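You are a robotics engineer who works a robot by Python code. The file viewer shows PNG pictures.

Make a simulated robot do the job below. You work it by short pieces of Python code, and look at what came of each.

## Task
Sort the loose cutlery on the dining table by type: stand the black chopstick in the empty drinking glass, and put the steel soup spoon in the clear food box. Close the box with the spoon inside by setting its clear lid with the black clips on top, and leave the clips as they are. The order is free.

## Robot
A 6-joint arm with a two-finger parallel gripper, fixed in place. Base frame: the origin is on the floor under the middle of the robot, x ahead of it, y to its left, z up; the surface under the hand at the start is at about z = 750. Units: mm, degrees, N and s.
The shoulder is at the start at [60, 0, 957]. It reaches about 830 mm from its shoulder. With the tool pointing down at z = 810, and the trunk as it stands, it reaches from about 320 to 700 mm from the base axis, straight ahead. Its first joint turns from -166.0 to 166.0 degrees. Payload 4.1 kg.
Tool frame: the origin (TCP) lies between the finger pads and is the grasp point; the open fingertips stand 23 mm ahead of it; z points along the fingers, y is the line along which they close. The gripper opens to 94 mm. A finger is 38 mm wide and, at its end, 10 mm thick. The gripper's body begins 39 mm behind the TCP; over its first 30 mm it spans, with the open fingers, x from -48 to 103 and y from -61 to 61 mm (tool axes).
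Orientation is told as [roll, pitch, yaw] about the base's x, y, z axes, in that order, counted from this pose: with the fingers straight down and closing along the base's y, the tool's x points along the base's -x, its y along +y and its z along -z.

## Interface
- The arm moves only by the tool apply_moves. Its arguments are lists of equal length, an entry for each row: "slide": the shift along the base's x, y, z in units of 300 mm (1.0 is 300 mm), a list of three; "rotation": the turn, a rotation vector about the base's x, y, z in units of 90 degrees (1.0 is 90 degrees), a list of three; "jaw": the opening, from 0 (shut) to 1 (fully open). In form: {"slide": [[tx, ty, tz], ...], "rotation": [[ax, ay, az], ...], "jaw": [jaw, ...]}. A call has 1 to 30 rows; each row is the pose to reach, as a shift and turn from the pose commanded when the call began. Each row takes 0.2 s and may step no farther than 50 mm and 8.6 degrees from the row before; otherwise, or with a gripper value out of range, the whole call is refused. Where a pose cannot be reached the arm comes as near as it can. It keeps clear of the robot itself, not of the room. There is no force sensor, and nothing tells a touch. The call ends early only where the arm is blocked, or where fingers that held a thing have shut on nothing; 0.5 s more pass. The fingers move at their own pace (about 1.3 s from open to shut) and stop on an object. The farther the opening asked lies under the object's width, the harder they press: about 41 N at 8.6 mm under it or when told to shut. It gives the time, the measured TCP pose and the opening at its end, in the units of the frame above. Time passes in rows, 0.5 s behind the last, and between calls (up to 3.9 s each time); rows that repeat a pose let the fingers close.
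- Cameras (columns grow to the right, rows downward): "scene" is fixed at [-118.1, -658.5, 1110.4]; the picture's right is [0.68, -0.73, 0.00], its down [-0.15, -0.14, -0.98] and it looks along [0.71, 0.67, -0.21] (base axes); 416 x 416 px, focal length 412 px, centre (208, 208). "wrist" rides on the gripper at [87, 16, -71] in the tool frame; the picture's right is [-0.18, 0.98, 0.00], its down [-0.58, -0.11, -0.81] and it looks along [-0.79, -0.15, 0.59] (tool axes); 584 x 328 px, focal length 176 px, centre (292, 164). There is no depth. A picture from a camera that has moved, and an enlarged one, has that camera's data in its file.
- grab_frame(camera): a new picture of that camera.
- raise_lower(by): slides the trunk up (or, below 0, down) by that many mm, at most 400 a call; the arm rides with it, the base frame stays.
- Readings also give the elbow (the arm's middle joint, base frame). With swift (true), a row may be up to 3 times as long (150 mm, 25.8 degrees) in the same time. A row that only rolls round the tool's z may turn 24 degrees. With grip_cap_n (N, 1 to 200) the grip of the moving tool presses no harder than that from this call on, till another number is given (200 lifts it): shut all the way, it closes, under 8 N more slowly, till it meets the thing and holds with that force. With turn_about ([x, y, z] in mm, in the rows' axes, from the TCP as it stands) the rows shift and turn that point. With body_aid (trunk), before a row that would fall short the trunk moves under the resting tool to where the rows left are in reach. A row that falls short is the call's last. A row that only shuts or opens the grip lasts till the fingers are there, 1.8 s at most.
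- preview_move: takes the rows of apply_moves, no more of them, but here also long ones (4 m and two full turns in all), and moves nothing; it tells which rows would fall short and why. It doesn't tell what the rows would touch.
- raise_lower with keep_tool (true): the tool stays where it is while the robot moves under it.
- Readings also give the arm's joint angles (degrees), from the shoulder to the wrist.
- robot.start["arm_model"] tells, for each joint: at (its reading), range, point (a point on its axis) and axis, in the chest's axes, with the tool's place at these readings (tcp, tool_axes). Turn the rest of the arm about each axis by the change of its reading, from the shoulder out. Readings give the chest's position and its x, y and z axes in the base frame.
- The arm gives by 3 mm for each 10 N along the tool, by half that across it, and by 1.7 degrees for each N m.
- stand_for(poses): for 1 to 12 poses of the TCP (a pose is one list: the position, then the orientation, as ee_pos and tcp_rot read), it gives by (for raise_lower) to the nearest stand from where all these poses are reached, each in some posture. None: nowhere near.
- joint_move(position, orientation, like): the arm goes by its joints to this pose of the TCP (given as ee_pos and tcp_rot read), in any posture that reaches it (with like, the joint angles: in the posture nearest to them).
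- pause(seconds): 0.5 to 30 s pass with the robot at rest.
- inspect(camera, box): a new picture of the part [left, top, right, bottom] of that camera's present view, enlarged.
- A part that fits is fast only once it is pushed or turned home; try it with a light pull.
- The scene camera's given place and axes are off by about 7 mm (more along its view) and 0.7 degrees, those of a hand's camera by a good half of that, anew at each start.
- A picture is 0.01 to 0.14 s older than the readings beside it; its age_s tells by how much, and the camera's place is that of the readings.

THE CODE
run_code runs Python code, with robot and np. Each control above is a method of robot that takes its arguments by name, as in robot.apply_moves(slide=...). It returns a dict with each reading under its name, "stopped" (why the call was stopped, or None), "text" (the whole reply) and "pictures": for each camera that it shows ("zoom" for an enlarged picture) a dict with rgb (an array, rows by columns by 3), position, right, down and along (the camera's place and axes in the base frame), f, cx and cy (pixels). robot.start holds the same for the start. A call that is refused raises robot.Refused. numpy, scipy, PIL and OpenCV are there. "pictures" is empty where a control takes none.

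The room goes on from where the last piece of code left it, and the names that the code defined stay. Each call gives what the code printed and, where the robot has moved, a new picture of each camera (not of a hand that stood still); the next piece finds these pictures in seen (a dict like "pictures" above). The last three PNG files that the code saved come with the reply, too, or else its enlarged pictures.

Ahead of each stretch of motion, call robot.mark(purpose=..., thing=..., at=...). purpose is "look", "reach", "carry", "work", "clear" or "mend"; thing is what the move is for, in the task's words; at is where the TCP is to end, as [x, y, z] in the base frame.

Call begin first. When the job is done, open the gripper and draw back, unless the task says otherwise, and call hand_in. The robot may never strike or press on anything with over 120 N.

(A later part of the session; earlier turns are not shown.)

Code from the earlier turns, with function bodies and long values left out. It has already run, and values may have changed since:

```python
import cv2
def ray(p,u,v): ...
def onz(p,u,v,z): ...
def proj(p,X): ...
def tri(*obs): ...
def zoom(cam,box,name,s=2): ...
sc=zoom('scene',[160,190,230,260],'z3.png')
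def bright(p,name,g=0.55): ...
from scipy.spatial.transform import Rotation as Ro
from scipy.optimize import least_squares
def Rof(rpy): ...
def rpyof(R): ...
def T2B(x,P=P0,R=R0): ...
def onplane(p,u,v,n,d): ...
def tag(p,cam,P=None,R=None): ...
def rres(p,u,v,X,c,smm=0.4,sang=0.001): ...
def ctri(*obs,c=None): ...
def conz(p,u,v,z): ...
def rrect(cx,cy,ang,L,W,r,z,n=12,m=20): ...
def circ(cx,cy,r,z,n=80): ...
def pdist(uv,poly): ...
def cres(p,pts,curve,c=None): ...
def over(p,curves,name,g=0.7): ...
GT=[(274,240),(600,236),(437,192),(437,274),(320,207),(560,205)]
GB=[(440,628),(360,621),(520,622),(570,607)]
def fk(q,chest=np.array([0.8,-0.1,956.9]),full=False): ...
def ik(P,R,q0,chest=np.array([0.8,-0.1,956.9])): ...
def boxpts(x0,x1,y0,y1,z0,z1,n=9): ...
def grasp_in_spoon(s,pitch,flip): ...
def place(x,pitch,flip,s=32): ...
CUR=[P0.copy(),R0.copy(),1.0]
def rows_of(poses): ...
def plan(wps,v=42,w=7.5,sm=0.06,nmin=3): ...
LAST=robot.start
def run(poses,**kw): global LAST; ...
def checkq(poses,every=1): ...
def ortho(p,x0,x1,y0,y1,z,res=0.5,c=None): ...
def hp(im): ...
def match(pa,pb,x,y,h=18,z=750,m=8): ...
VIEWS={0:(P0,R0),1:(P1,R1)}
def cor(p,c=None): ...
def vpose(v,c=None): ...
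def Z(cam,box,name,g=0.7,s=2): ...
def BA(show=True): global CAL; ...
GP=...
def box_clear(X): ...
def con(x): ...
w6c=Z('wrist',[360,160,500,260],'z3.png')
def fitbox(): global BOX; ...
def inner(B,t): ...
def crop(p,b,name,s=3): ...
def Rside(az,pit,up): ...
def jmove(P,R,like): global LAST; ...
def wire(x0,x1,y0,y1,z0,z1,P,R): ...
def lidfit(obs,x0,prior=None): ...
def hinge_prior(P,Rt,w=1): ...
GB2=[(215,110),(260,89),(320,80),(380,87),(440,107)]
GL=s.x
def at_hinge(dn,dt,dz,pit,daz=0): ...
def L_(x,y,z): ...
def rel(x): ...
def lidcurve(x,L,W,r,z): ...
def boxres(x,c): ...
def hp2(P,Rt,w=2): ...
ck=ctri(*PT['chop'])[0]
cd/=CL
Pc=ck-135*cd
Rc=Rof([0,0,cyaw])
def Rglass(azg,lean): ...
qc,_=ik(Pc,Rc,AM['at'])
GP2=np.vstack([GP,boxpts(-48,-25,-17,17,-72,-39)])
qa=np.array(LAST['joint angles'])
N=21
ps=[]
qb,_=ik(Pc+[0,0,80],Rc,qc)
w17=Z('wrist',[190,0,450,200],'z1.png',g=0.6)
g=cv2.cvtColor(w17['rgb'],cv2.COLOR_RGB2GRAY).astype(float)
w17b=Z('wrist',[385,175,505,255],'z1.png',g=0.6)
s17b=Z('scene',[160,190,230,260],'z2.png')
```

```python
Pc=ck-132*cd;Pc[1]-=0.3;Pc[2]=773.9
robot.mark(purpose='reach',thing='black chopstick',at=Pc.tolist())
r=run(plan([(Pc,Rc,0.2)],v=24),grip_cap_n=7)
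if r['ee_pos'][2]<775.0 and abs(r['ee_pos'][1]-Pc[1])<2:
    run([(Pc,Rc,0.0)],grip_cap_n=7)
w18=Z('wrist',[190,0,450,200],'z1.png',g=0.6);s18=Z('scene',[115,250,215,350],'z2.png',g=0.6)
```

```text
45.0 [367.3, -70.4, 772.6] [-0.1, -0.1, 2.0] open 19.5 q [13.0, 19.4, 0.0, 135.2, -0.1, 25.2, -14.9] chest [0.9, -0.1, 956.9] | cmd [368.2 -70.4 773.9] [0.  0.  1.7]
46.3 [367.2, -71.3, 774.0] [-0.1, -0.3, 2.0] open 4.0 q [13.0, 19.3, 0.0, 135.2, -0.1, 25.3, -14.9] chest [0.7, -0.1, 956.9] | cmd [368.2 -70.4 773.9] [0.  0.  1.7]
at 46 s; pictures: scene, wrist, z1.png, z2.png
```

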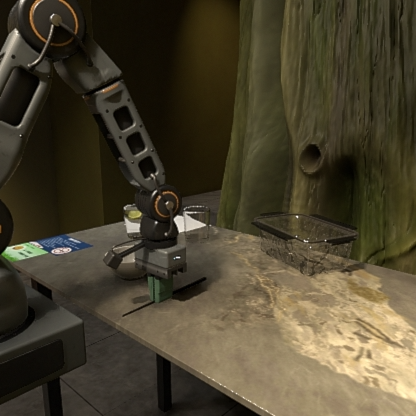

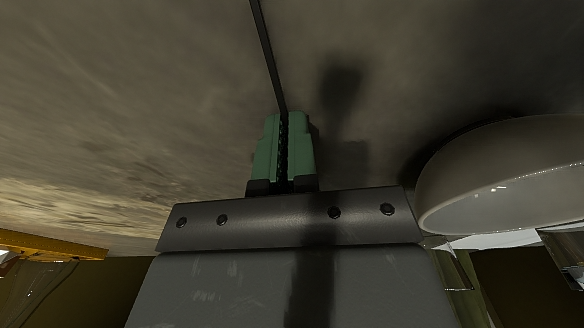

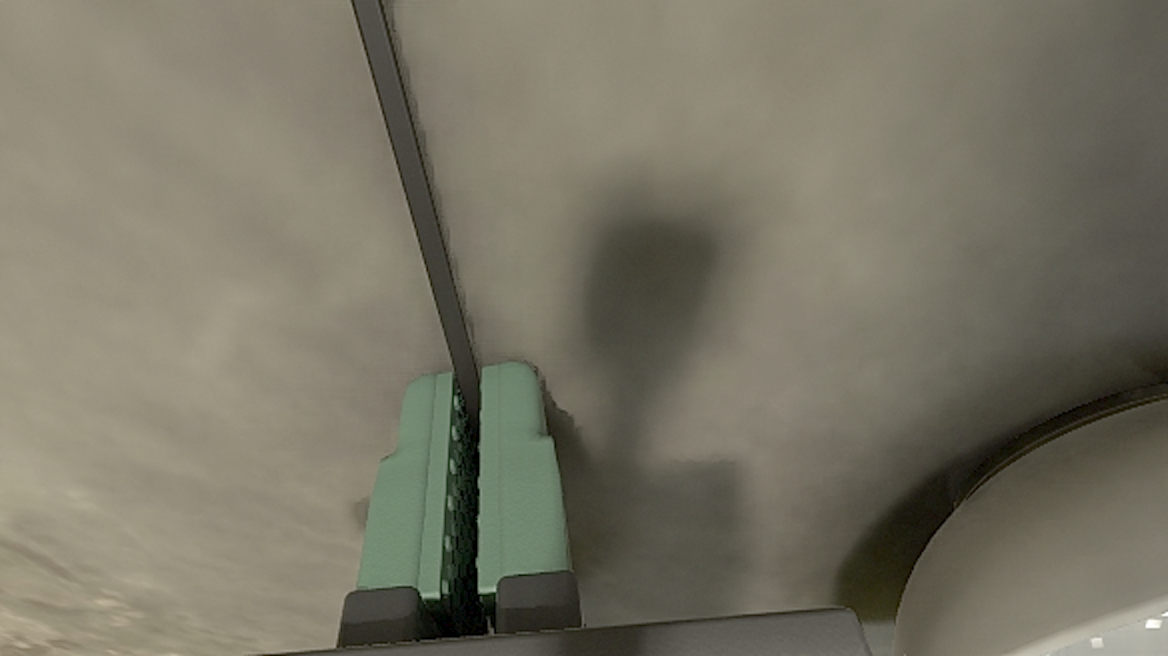

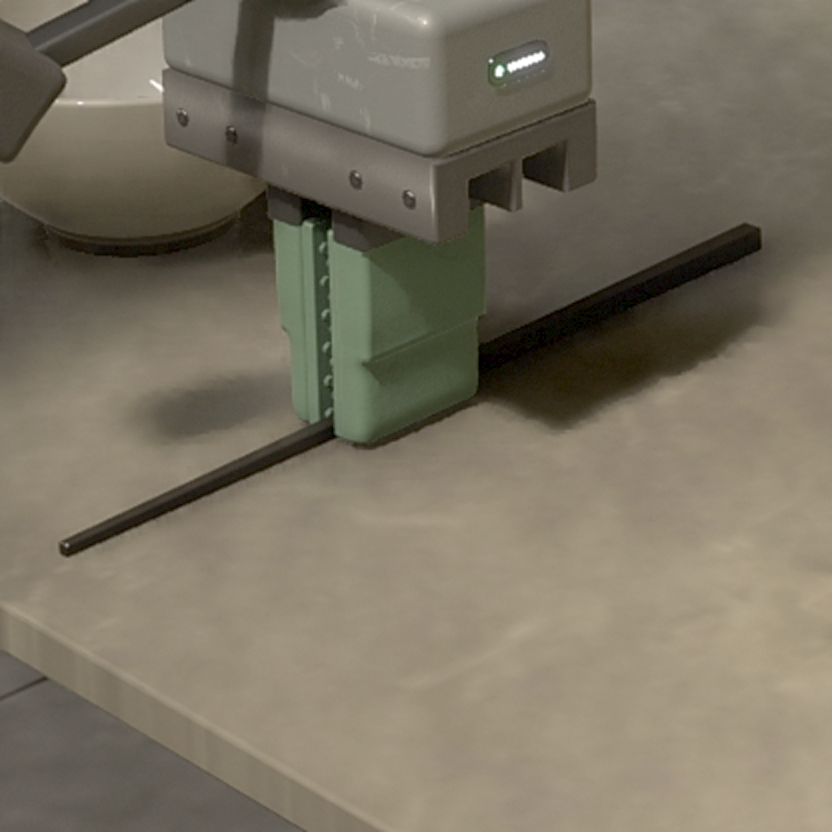

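```python
def glres(x): return np.r_[cres(sc,GT[:3]+GT[4:],circ(x[0],x[1],x[2],x[3])),cres(sc,GB+[(299,594)],circ(x[0],x[1],x[4],750.5)),cres(w6c,GB2,circ(x[0],x[1],x[4],750.5)),
   cres(w17b,[(620,530),(580,557),(500,574),(400,584)],circ(x[0],x[1],x[2],x[3])),cres(w17b,[(280,171),(350,162),(410,171)],circ(x[0],x[1],x[4],750.5)),cres(s17b,[(312,546),(440,507),(568,543),(440,581)],circ(x[0],x[1],x[5],x[6]))]
s=least_squares(glres,np.r_[GL[:5],32,762]);GL=s.x;print(GL,s.fun)
P18,R18=VIEWS[w18['v']]
FT=R18.T@(np.r_[ck[:2],753.2]-np.r_[P18[:2],773.6]);FT[1]=0;print('foot in tool',FT)
azg=55;Rq=Rglass(azg,9);ng=np.array([np.cos(np.radians(azg)),np.sin(np.radians(azg)),0])
def at_foot(r,z,lean): R=Rglass(azg,lean);return np.r_[GL[:2],z]+r*ng-R@FT,R
Pv,Rv=at_foot(8,862,6)
ps=plan([(Pc+[5,0,90],Rc,0),(Pv+[-20,-15,22],Rv,0),(Pv,Rv,0)],v=30,w=7,sm=0.04)
for p,r,j in ps: F=p+r@FT;print(F,round(np.linalg.norm(F[:2]-GL[:2])),end=' | ')
print(robot.preview_move(**rows_of(ps))['text'],len(ps))
robot.mark(purpose='carry',thing='black chopstick',at=at_foot(22,763,9)[0].tolist())
run(ps,grip_cap_n=8)
w19=Z('wrist',[200,80,400,210],'z1.png',g=0.6);s19=Z('scene',[120,95,270,250],'z2.png',g=0.6);s19b=Z('scene',[160,180,230,250],'z3.png')
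```

```text
[702.3 160.3  39.8 841.7  34.6  31.7 762. ] [ 0.8  0.4  0.5 -0.1  0.1 -0.4 -0.5  0.1  0.9  0.7 -0.3 -0.4  0.1 -0.7
 -0.  -1.2 -0.1 -0.1 -0.3  0.2  0.3 -0.4  0.1  0.1 -0.1  0.1]
foot in tool [-132.9    0.    21.1]
[501.5 -66.3 760.1] 303 | [502.8 -66.3 781.7] 302 | [505.2 -66.3 809.1] 300 | [510.4 -66.  830.6] 297 | [519.9 -65.2 842. ] 290 | [531.9 -63.7 846. ] 281 | [543.8 -61.5 847.3] 273 | [555.  -58.5 847.8] 264 | [565.2 -54.6 848. ] 255 | [574.7 -49.7 848. ] 246 | [583.5 -43.8 847.8] 236 | [591.6 -36.8 847.6] 226 | [599.2 -28.6 847.5] 215 | [606.3 -19.2 847.5] 204 | [613.1  -8.7 847.9] 191 | [619.7   3.1 848.6] 178 | [626.2  16.  849.8] 163 | [632.7  30.1 851.5] 148 | [639.4  45.3 853.9] 131 | [646.3  61.5 857. ] 114 | [653.6  78.7 860.9] 95 | [661.3  96.7 865.6] 76 | [669.7 115.4 870.9] 55 | [679.5 134.1 874.9] 35 | [691.9 151.5 872.5] 14 | [703.  163.1 865.1] 3 | [706.9 166.8 862. ] 8 | every row is in reach 27
52.1 [704.2, 162.0, 996.7] [0.4, 84.1, -124.3] open 4.0 q [-1.8, 42.8, 0.0, 79.1, 105.8, 56.1, 55.2] chest [0.9, -0.0, 956.9] | cmd [702.8 161.  996.4] [   0.   84. -125.]
at 52 s; pictures: scene, wrist, z1.png, z2.png, z3.png
```

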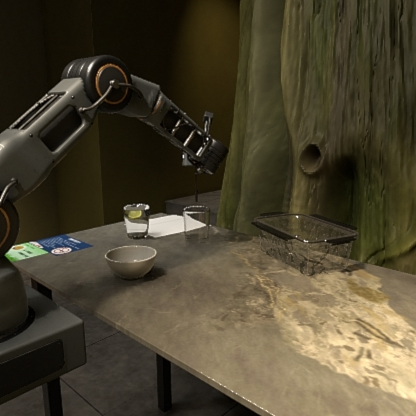

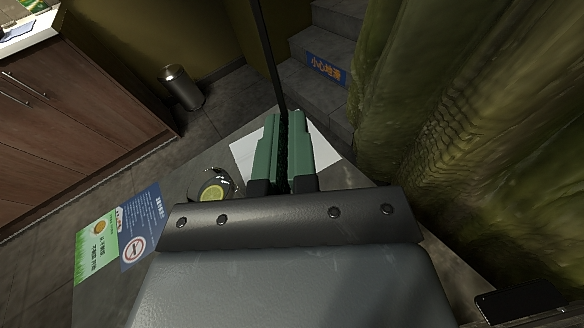

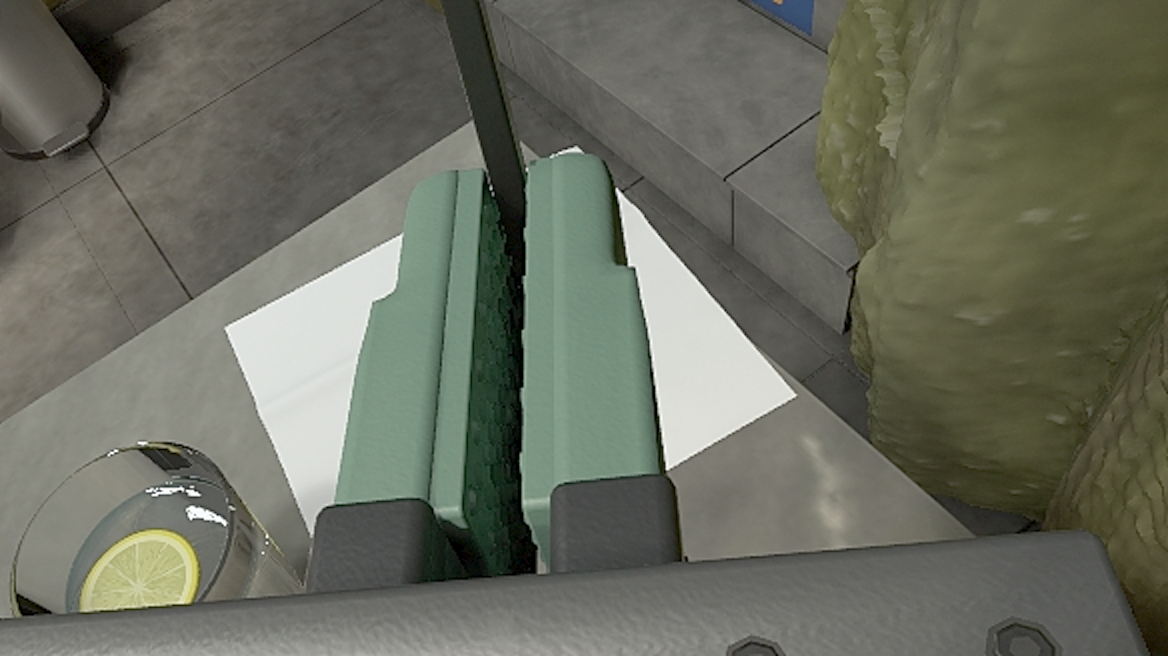

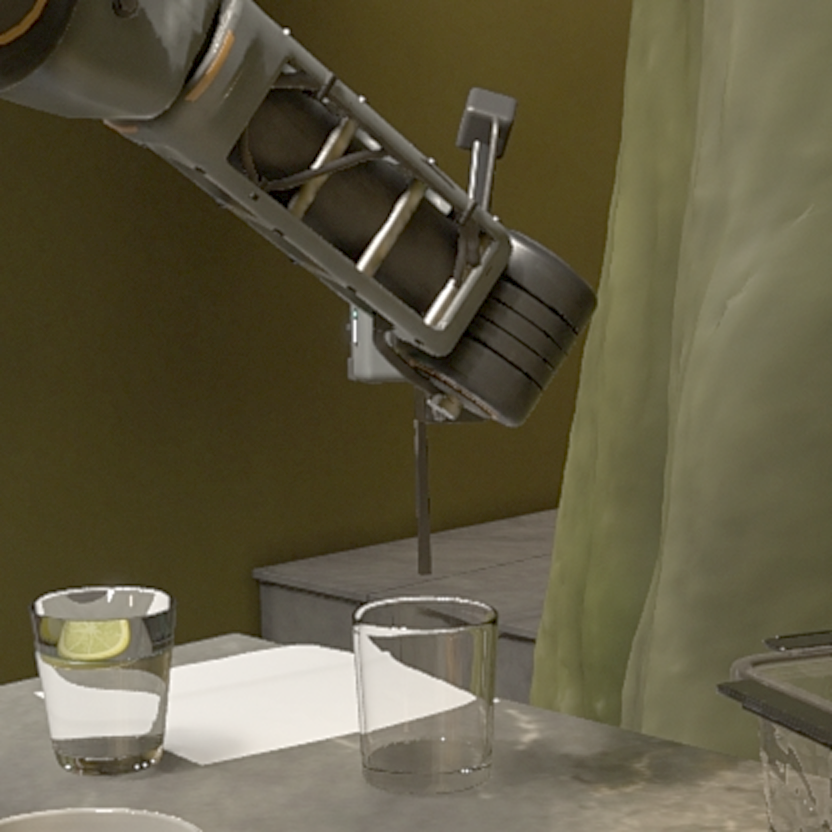

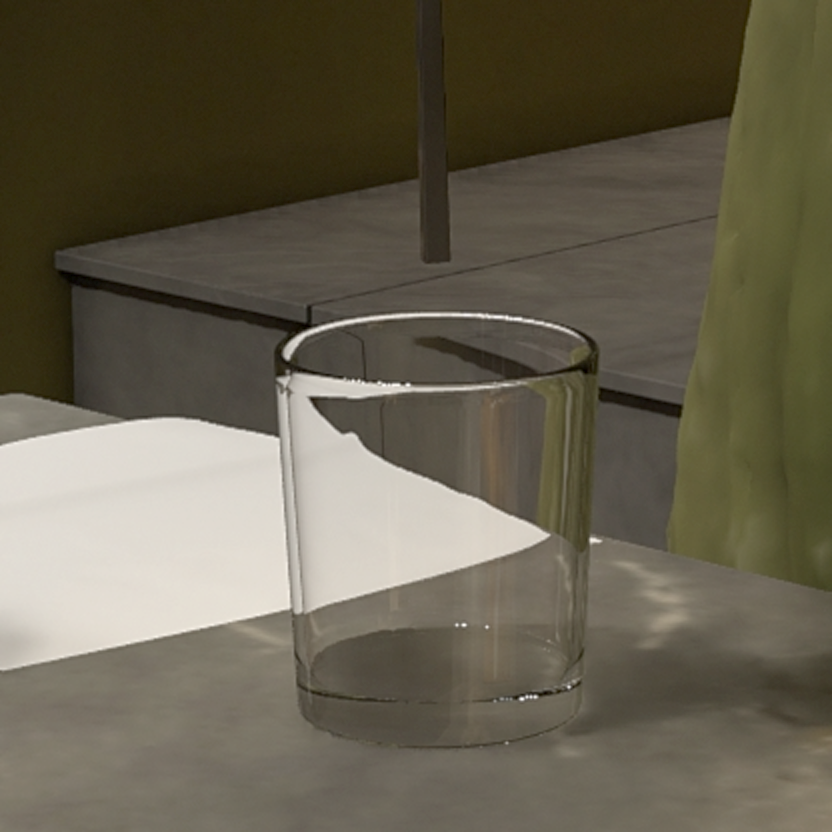

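```python
P19,R19=VIEWS[w19['v']];F=P19+R19@FT;print(F,proj(cor(s19b),F),'seen (436,260)')
w19c=Z('wrist',[190,0,450,200],'z1.png',g=0.6)
for p in (w18,w19c):
    g=cv2.cvtColor(p['rgb'],cv2.COLOR_RGB2GRAY);print(g[20,345:405:3])
uv=proj(cor(s19b),F)
if np.linalg.norm(uv-[436,260])<14:
    Pf,Rf=at_foot(18.5,763,9)
    run(plan([(*at_foot(12,790,7.5),0),(Pf,Rf,0)],v=18))
    P20=np.array(LAST['ee_pos']);R20=Rof(LAST['tcp_rot']);F=P20+R20@FT;print('foot',F,(F[:2]-GL[:2])@ng[:2])
    w20=Z('wrist',[200,80,400,210],'z1.png',g=0.6);s20=Z('scene',[160,180,230,250],'z2.png');print(proj(cor(s20),F),proj(cor(s20),[F[0],F[1],762]))
```

```text
[708.4 168.  862.3] [432.5 257.7] seen (436,260)
[77 77 75 92 15 36 38 38 37 37 37 35 46 14 34 39 35 68 71 74]
[32 33 33 35 24 21 17 17 18 18 17 17 19  8  5 21 22 22 21 23]
54.1 [714.6, 175.5, 899.7] [-0.2, 81.1, -125.5] open 4.0 q [-3.3, 53.5, 0.0, 76.4, 109.5, 55.2, 47.1] chest [0.9, -0.0, 956.9] | cmd [712.9 175.4 897.6] [   0.   81. -125.]
foot [714.7 175.8 765.1] 19.793961834305705
[431.4 627.6] [431.5 639.4]
at 54 s; pictures: scene, wrist, z1.png, z2.png
```

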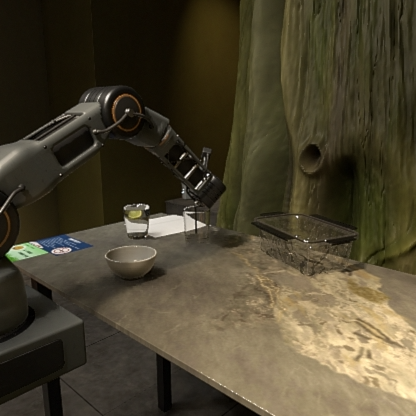

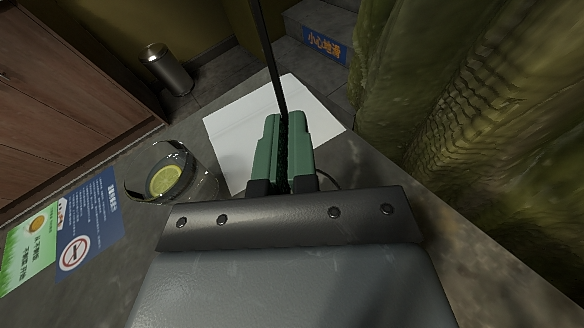

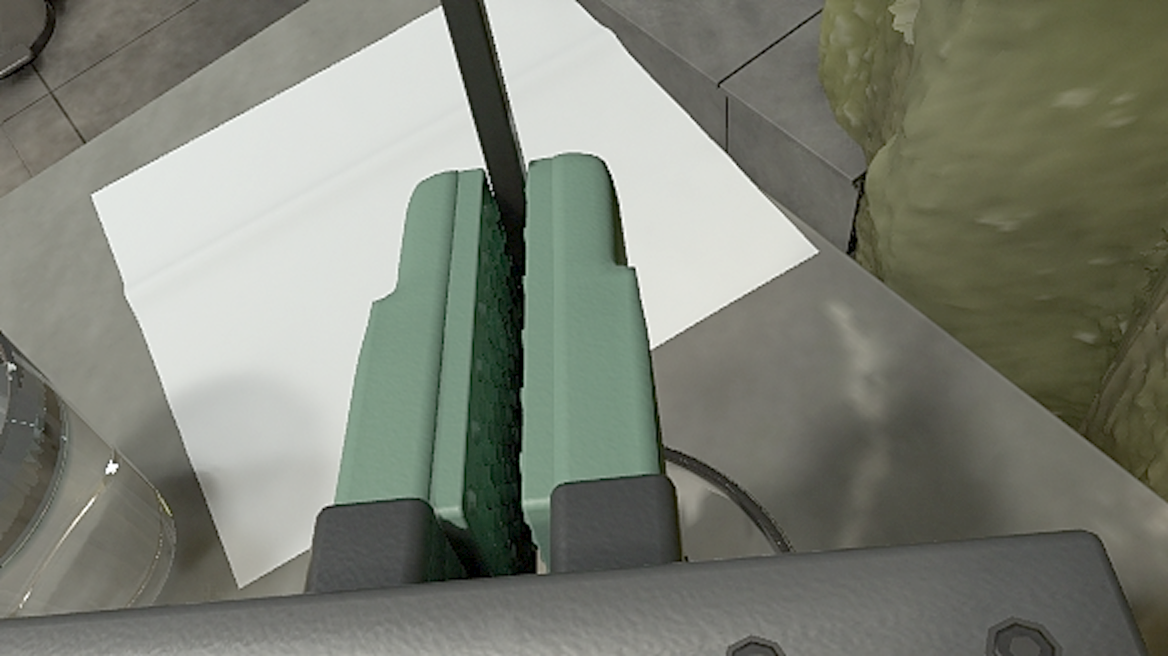

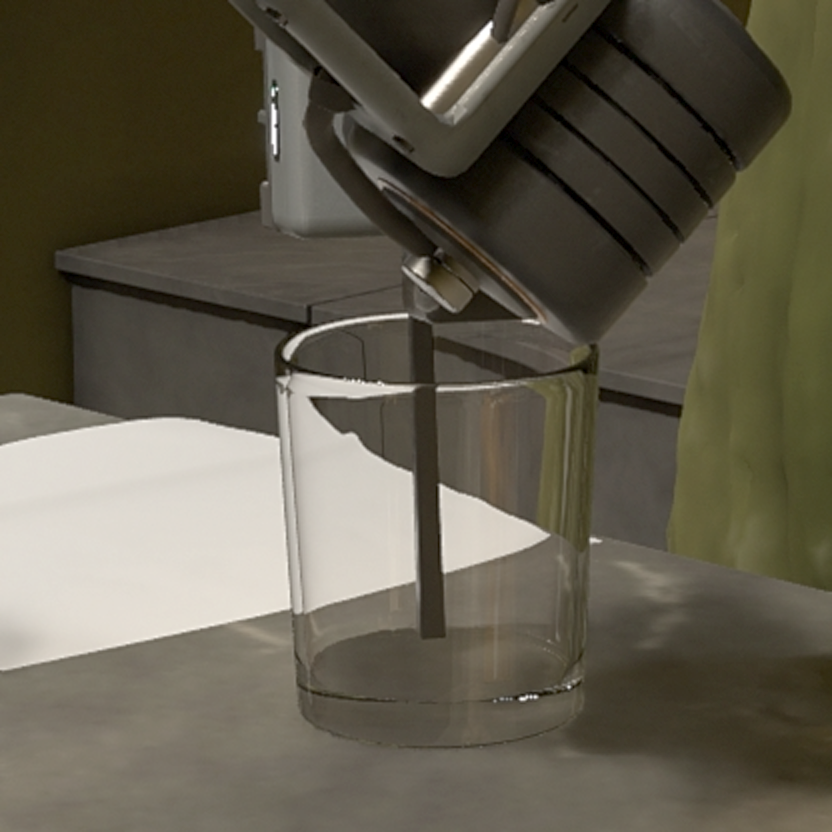

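```python
Pf,Rf=at_foot(18.3,761.5,9)
run([(Pf,Rf,0)])
Pe=Pf-100*Rf[:,2]+[0,0,45]
robot.mark(purpose='clear',thing='black chopstick',at=Pe.tolist())
CUR[2]=0.3
run([(Pf,Rf,0.3)]+plan([(Pf-35*Rf[:,2]+[0,0,4],Rf,0.4),(Pe,Rf,1.0)],v=20))
s21=Z('scene',[130,130,260,260],'z1.png',g=0.6);w21=Z('wrist',[150,0,450,200],'z2.png');s21b=Z('scene',[240,180,370,310],'z3.png',g=0.6)
```

```text
54.8 [714.9, 175.2, 899.3] [-0.8, 81.2, -125.8] open 4.0 q [-3.3, 53.7, 0.0, 76.2, 109.5, 55.2, 47.2] chest [0.6, -0.0, 956.9] | cmd [712.8 175.2 896.1] [   0.   81. -125.]
57.5 [653.8, 96.9, 956.2] [-0.1, 81.2, -125.3] open 93.9 q [5.3, 38.0, 0.0, 93.8, 104.0, 62.0, 47.1] chest [0.7, -0.1, 956.9] | cmd [656.1  94.3 956.8] [   0.   81. -125.]
at 58 s; pictures: scene, wrist, z1.png, z2.png, z3.png
```

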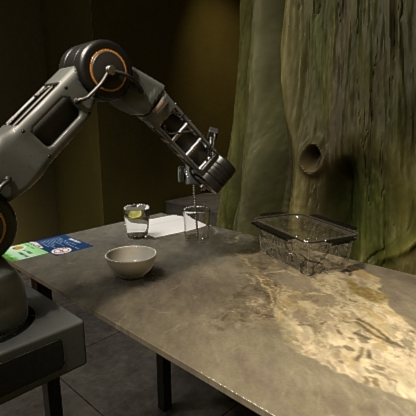

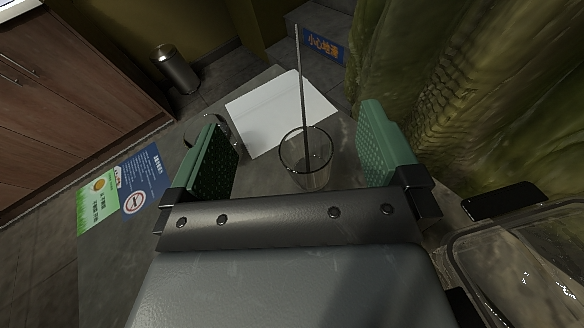

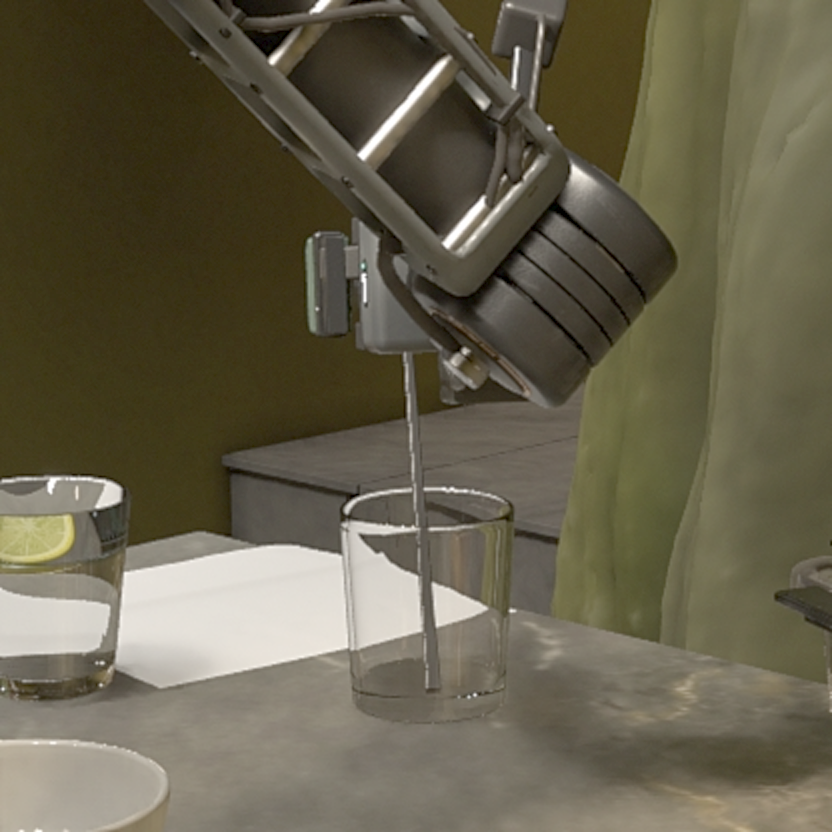

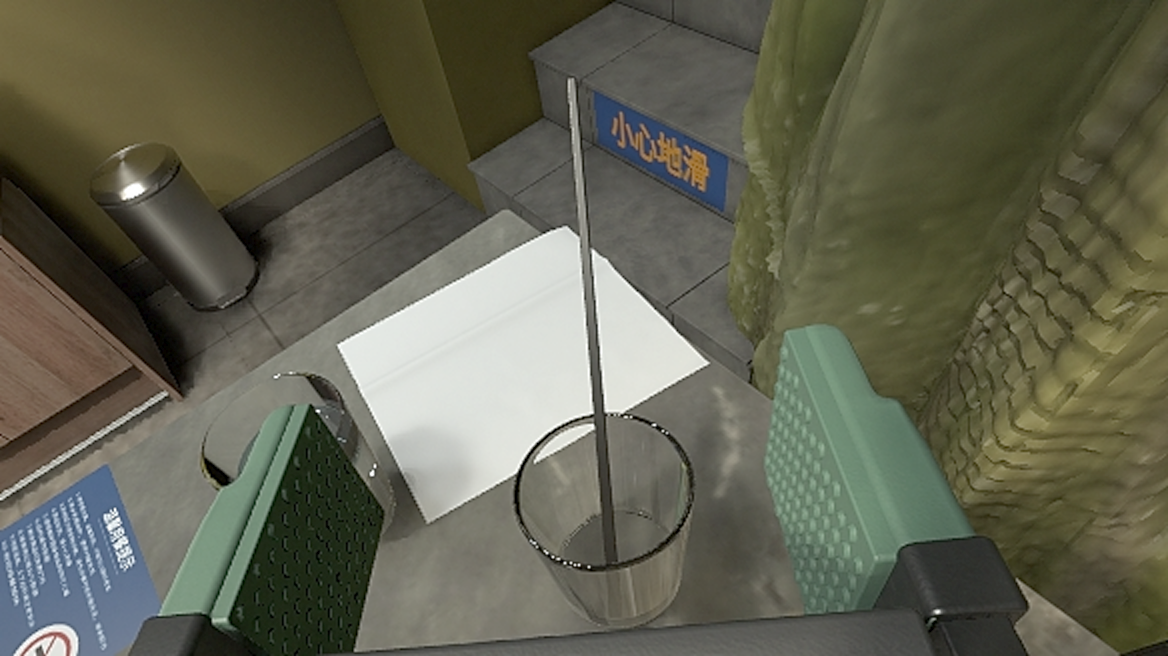

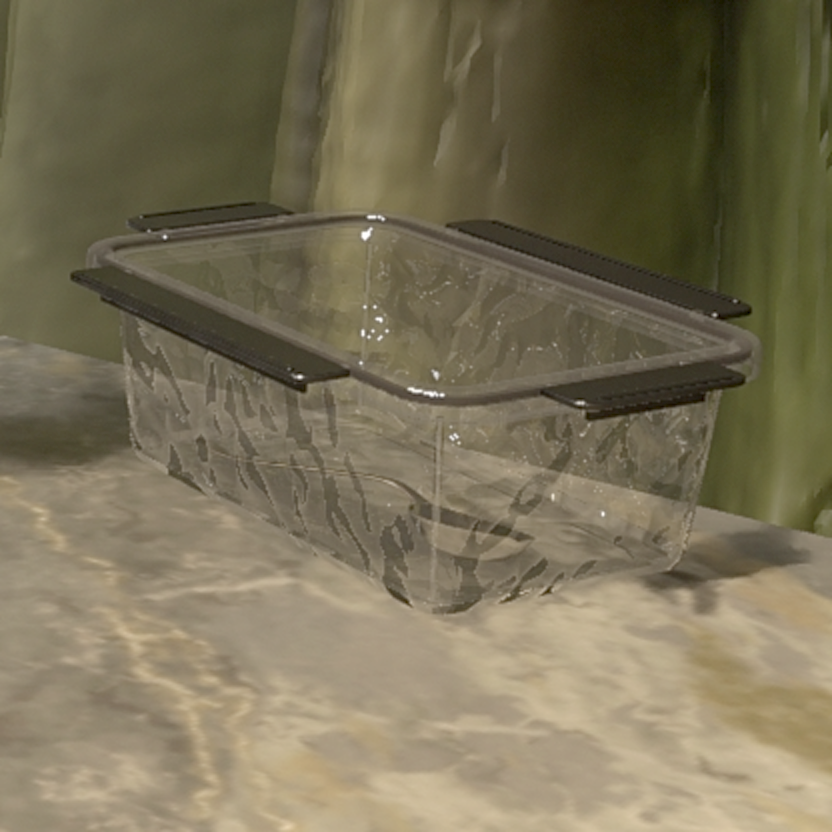

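```python
F,e=ctri((s21,433,689),(w21,612,568));print('foot',F,e,(F[:2]-GL[:2])@ng[:2])
LAST=robot.pause(seconds=4)
s22=Z('scene',[130,130,260,260],'z1.png',g=0.6);w22=Z('wrist',[150,0,450,200],'z2.png');w22b=Z('wrist',[400,170,584,328],'z3.png',g=0.55)
```

```text
foot [698.1 158.3 757.9] [3.319136298872506, 3.3191362988724364] -4.032817805169859
at 62 s; pictures: scene, wrist, z1.png, z2.png, z3.png
```

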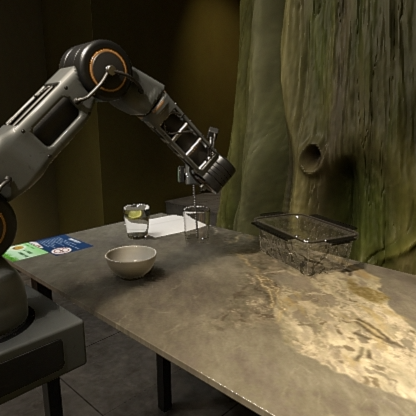

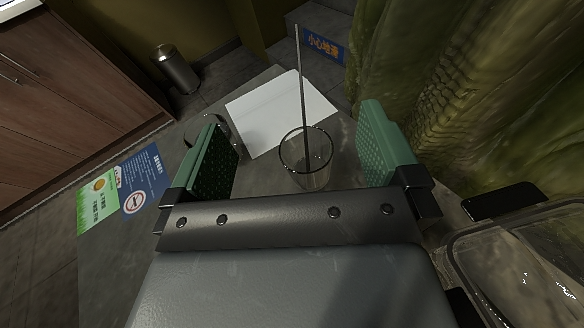

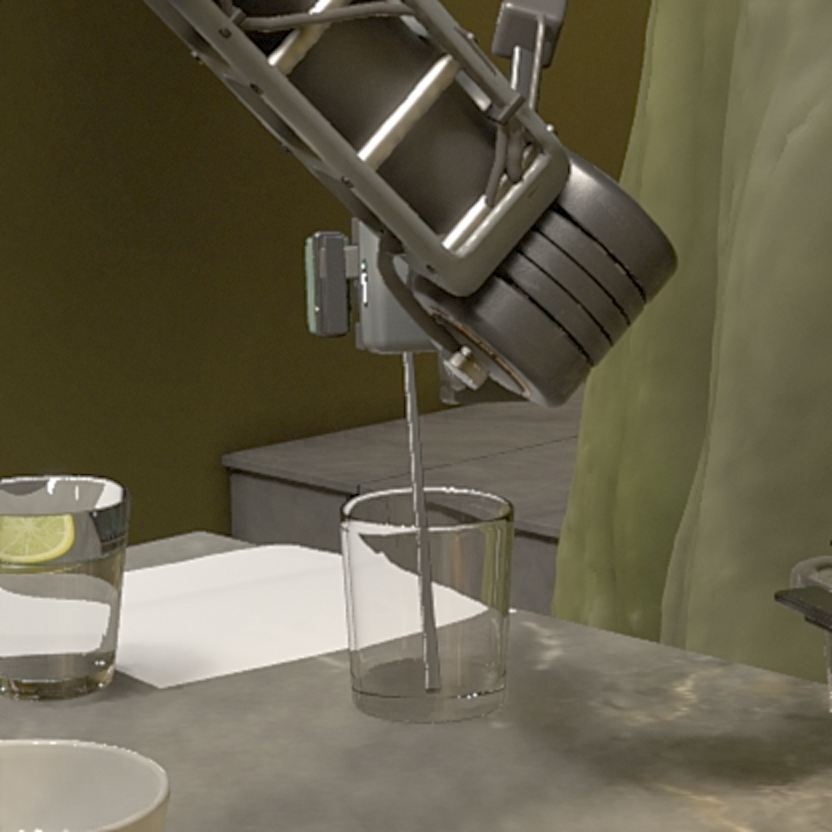

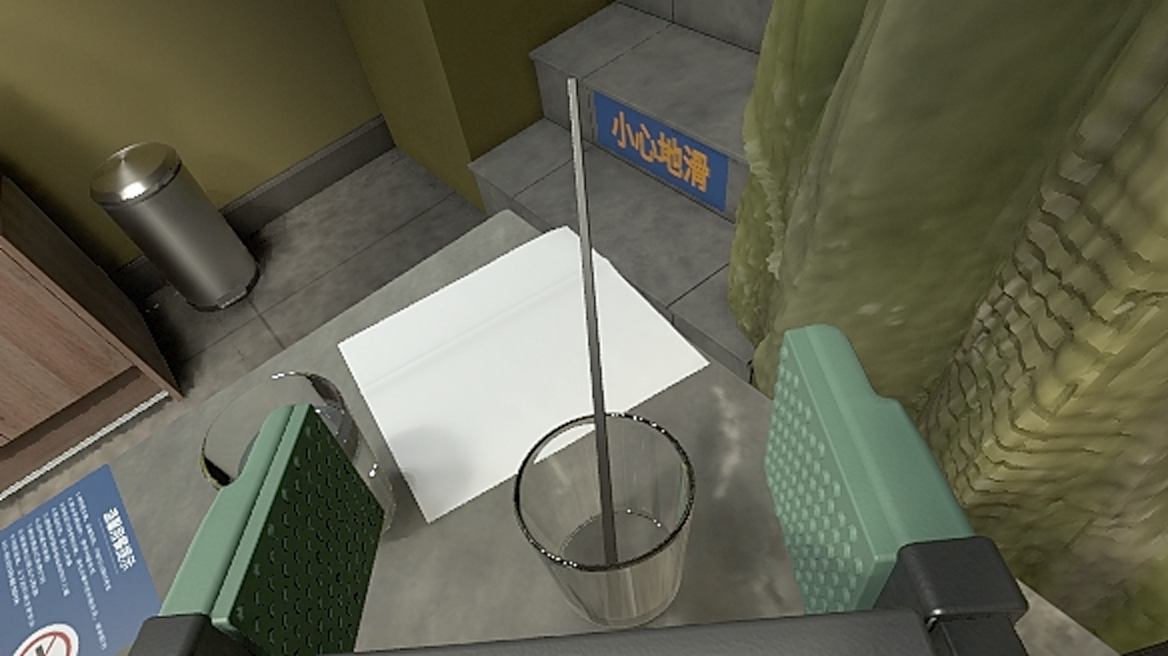

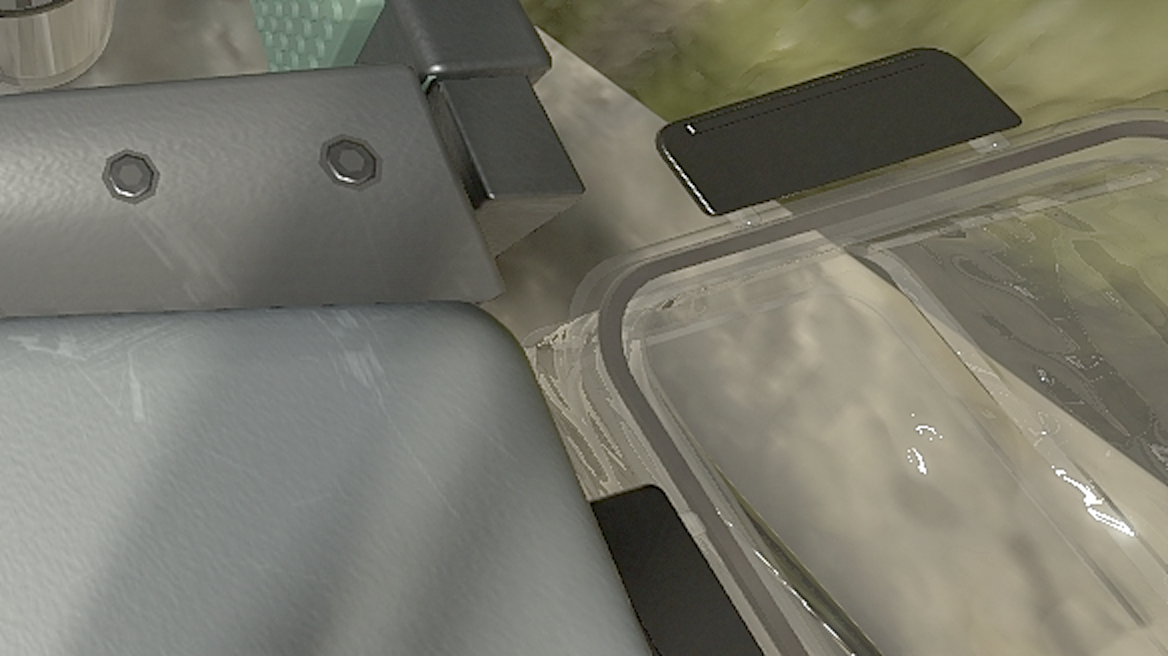

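Request:
hand_in()

```text
Handed in.
```

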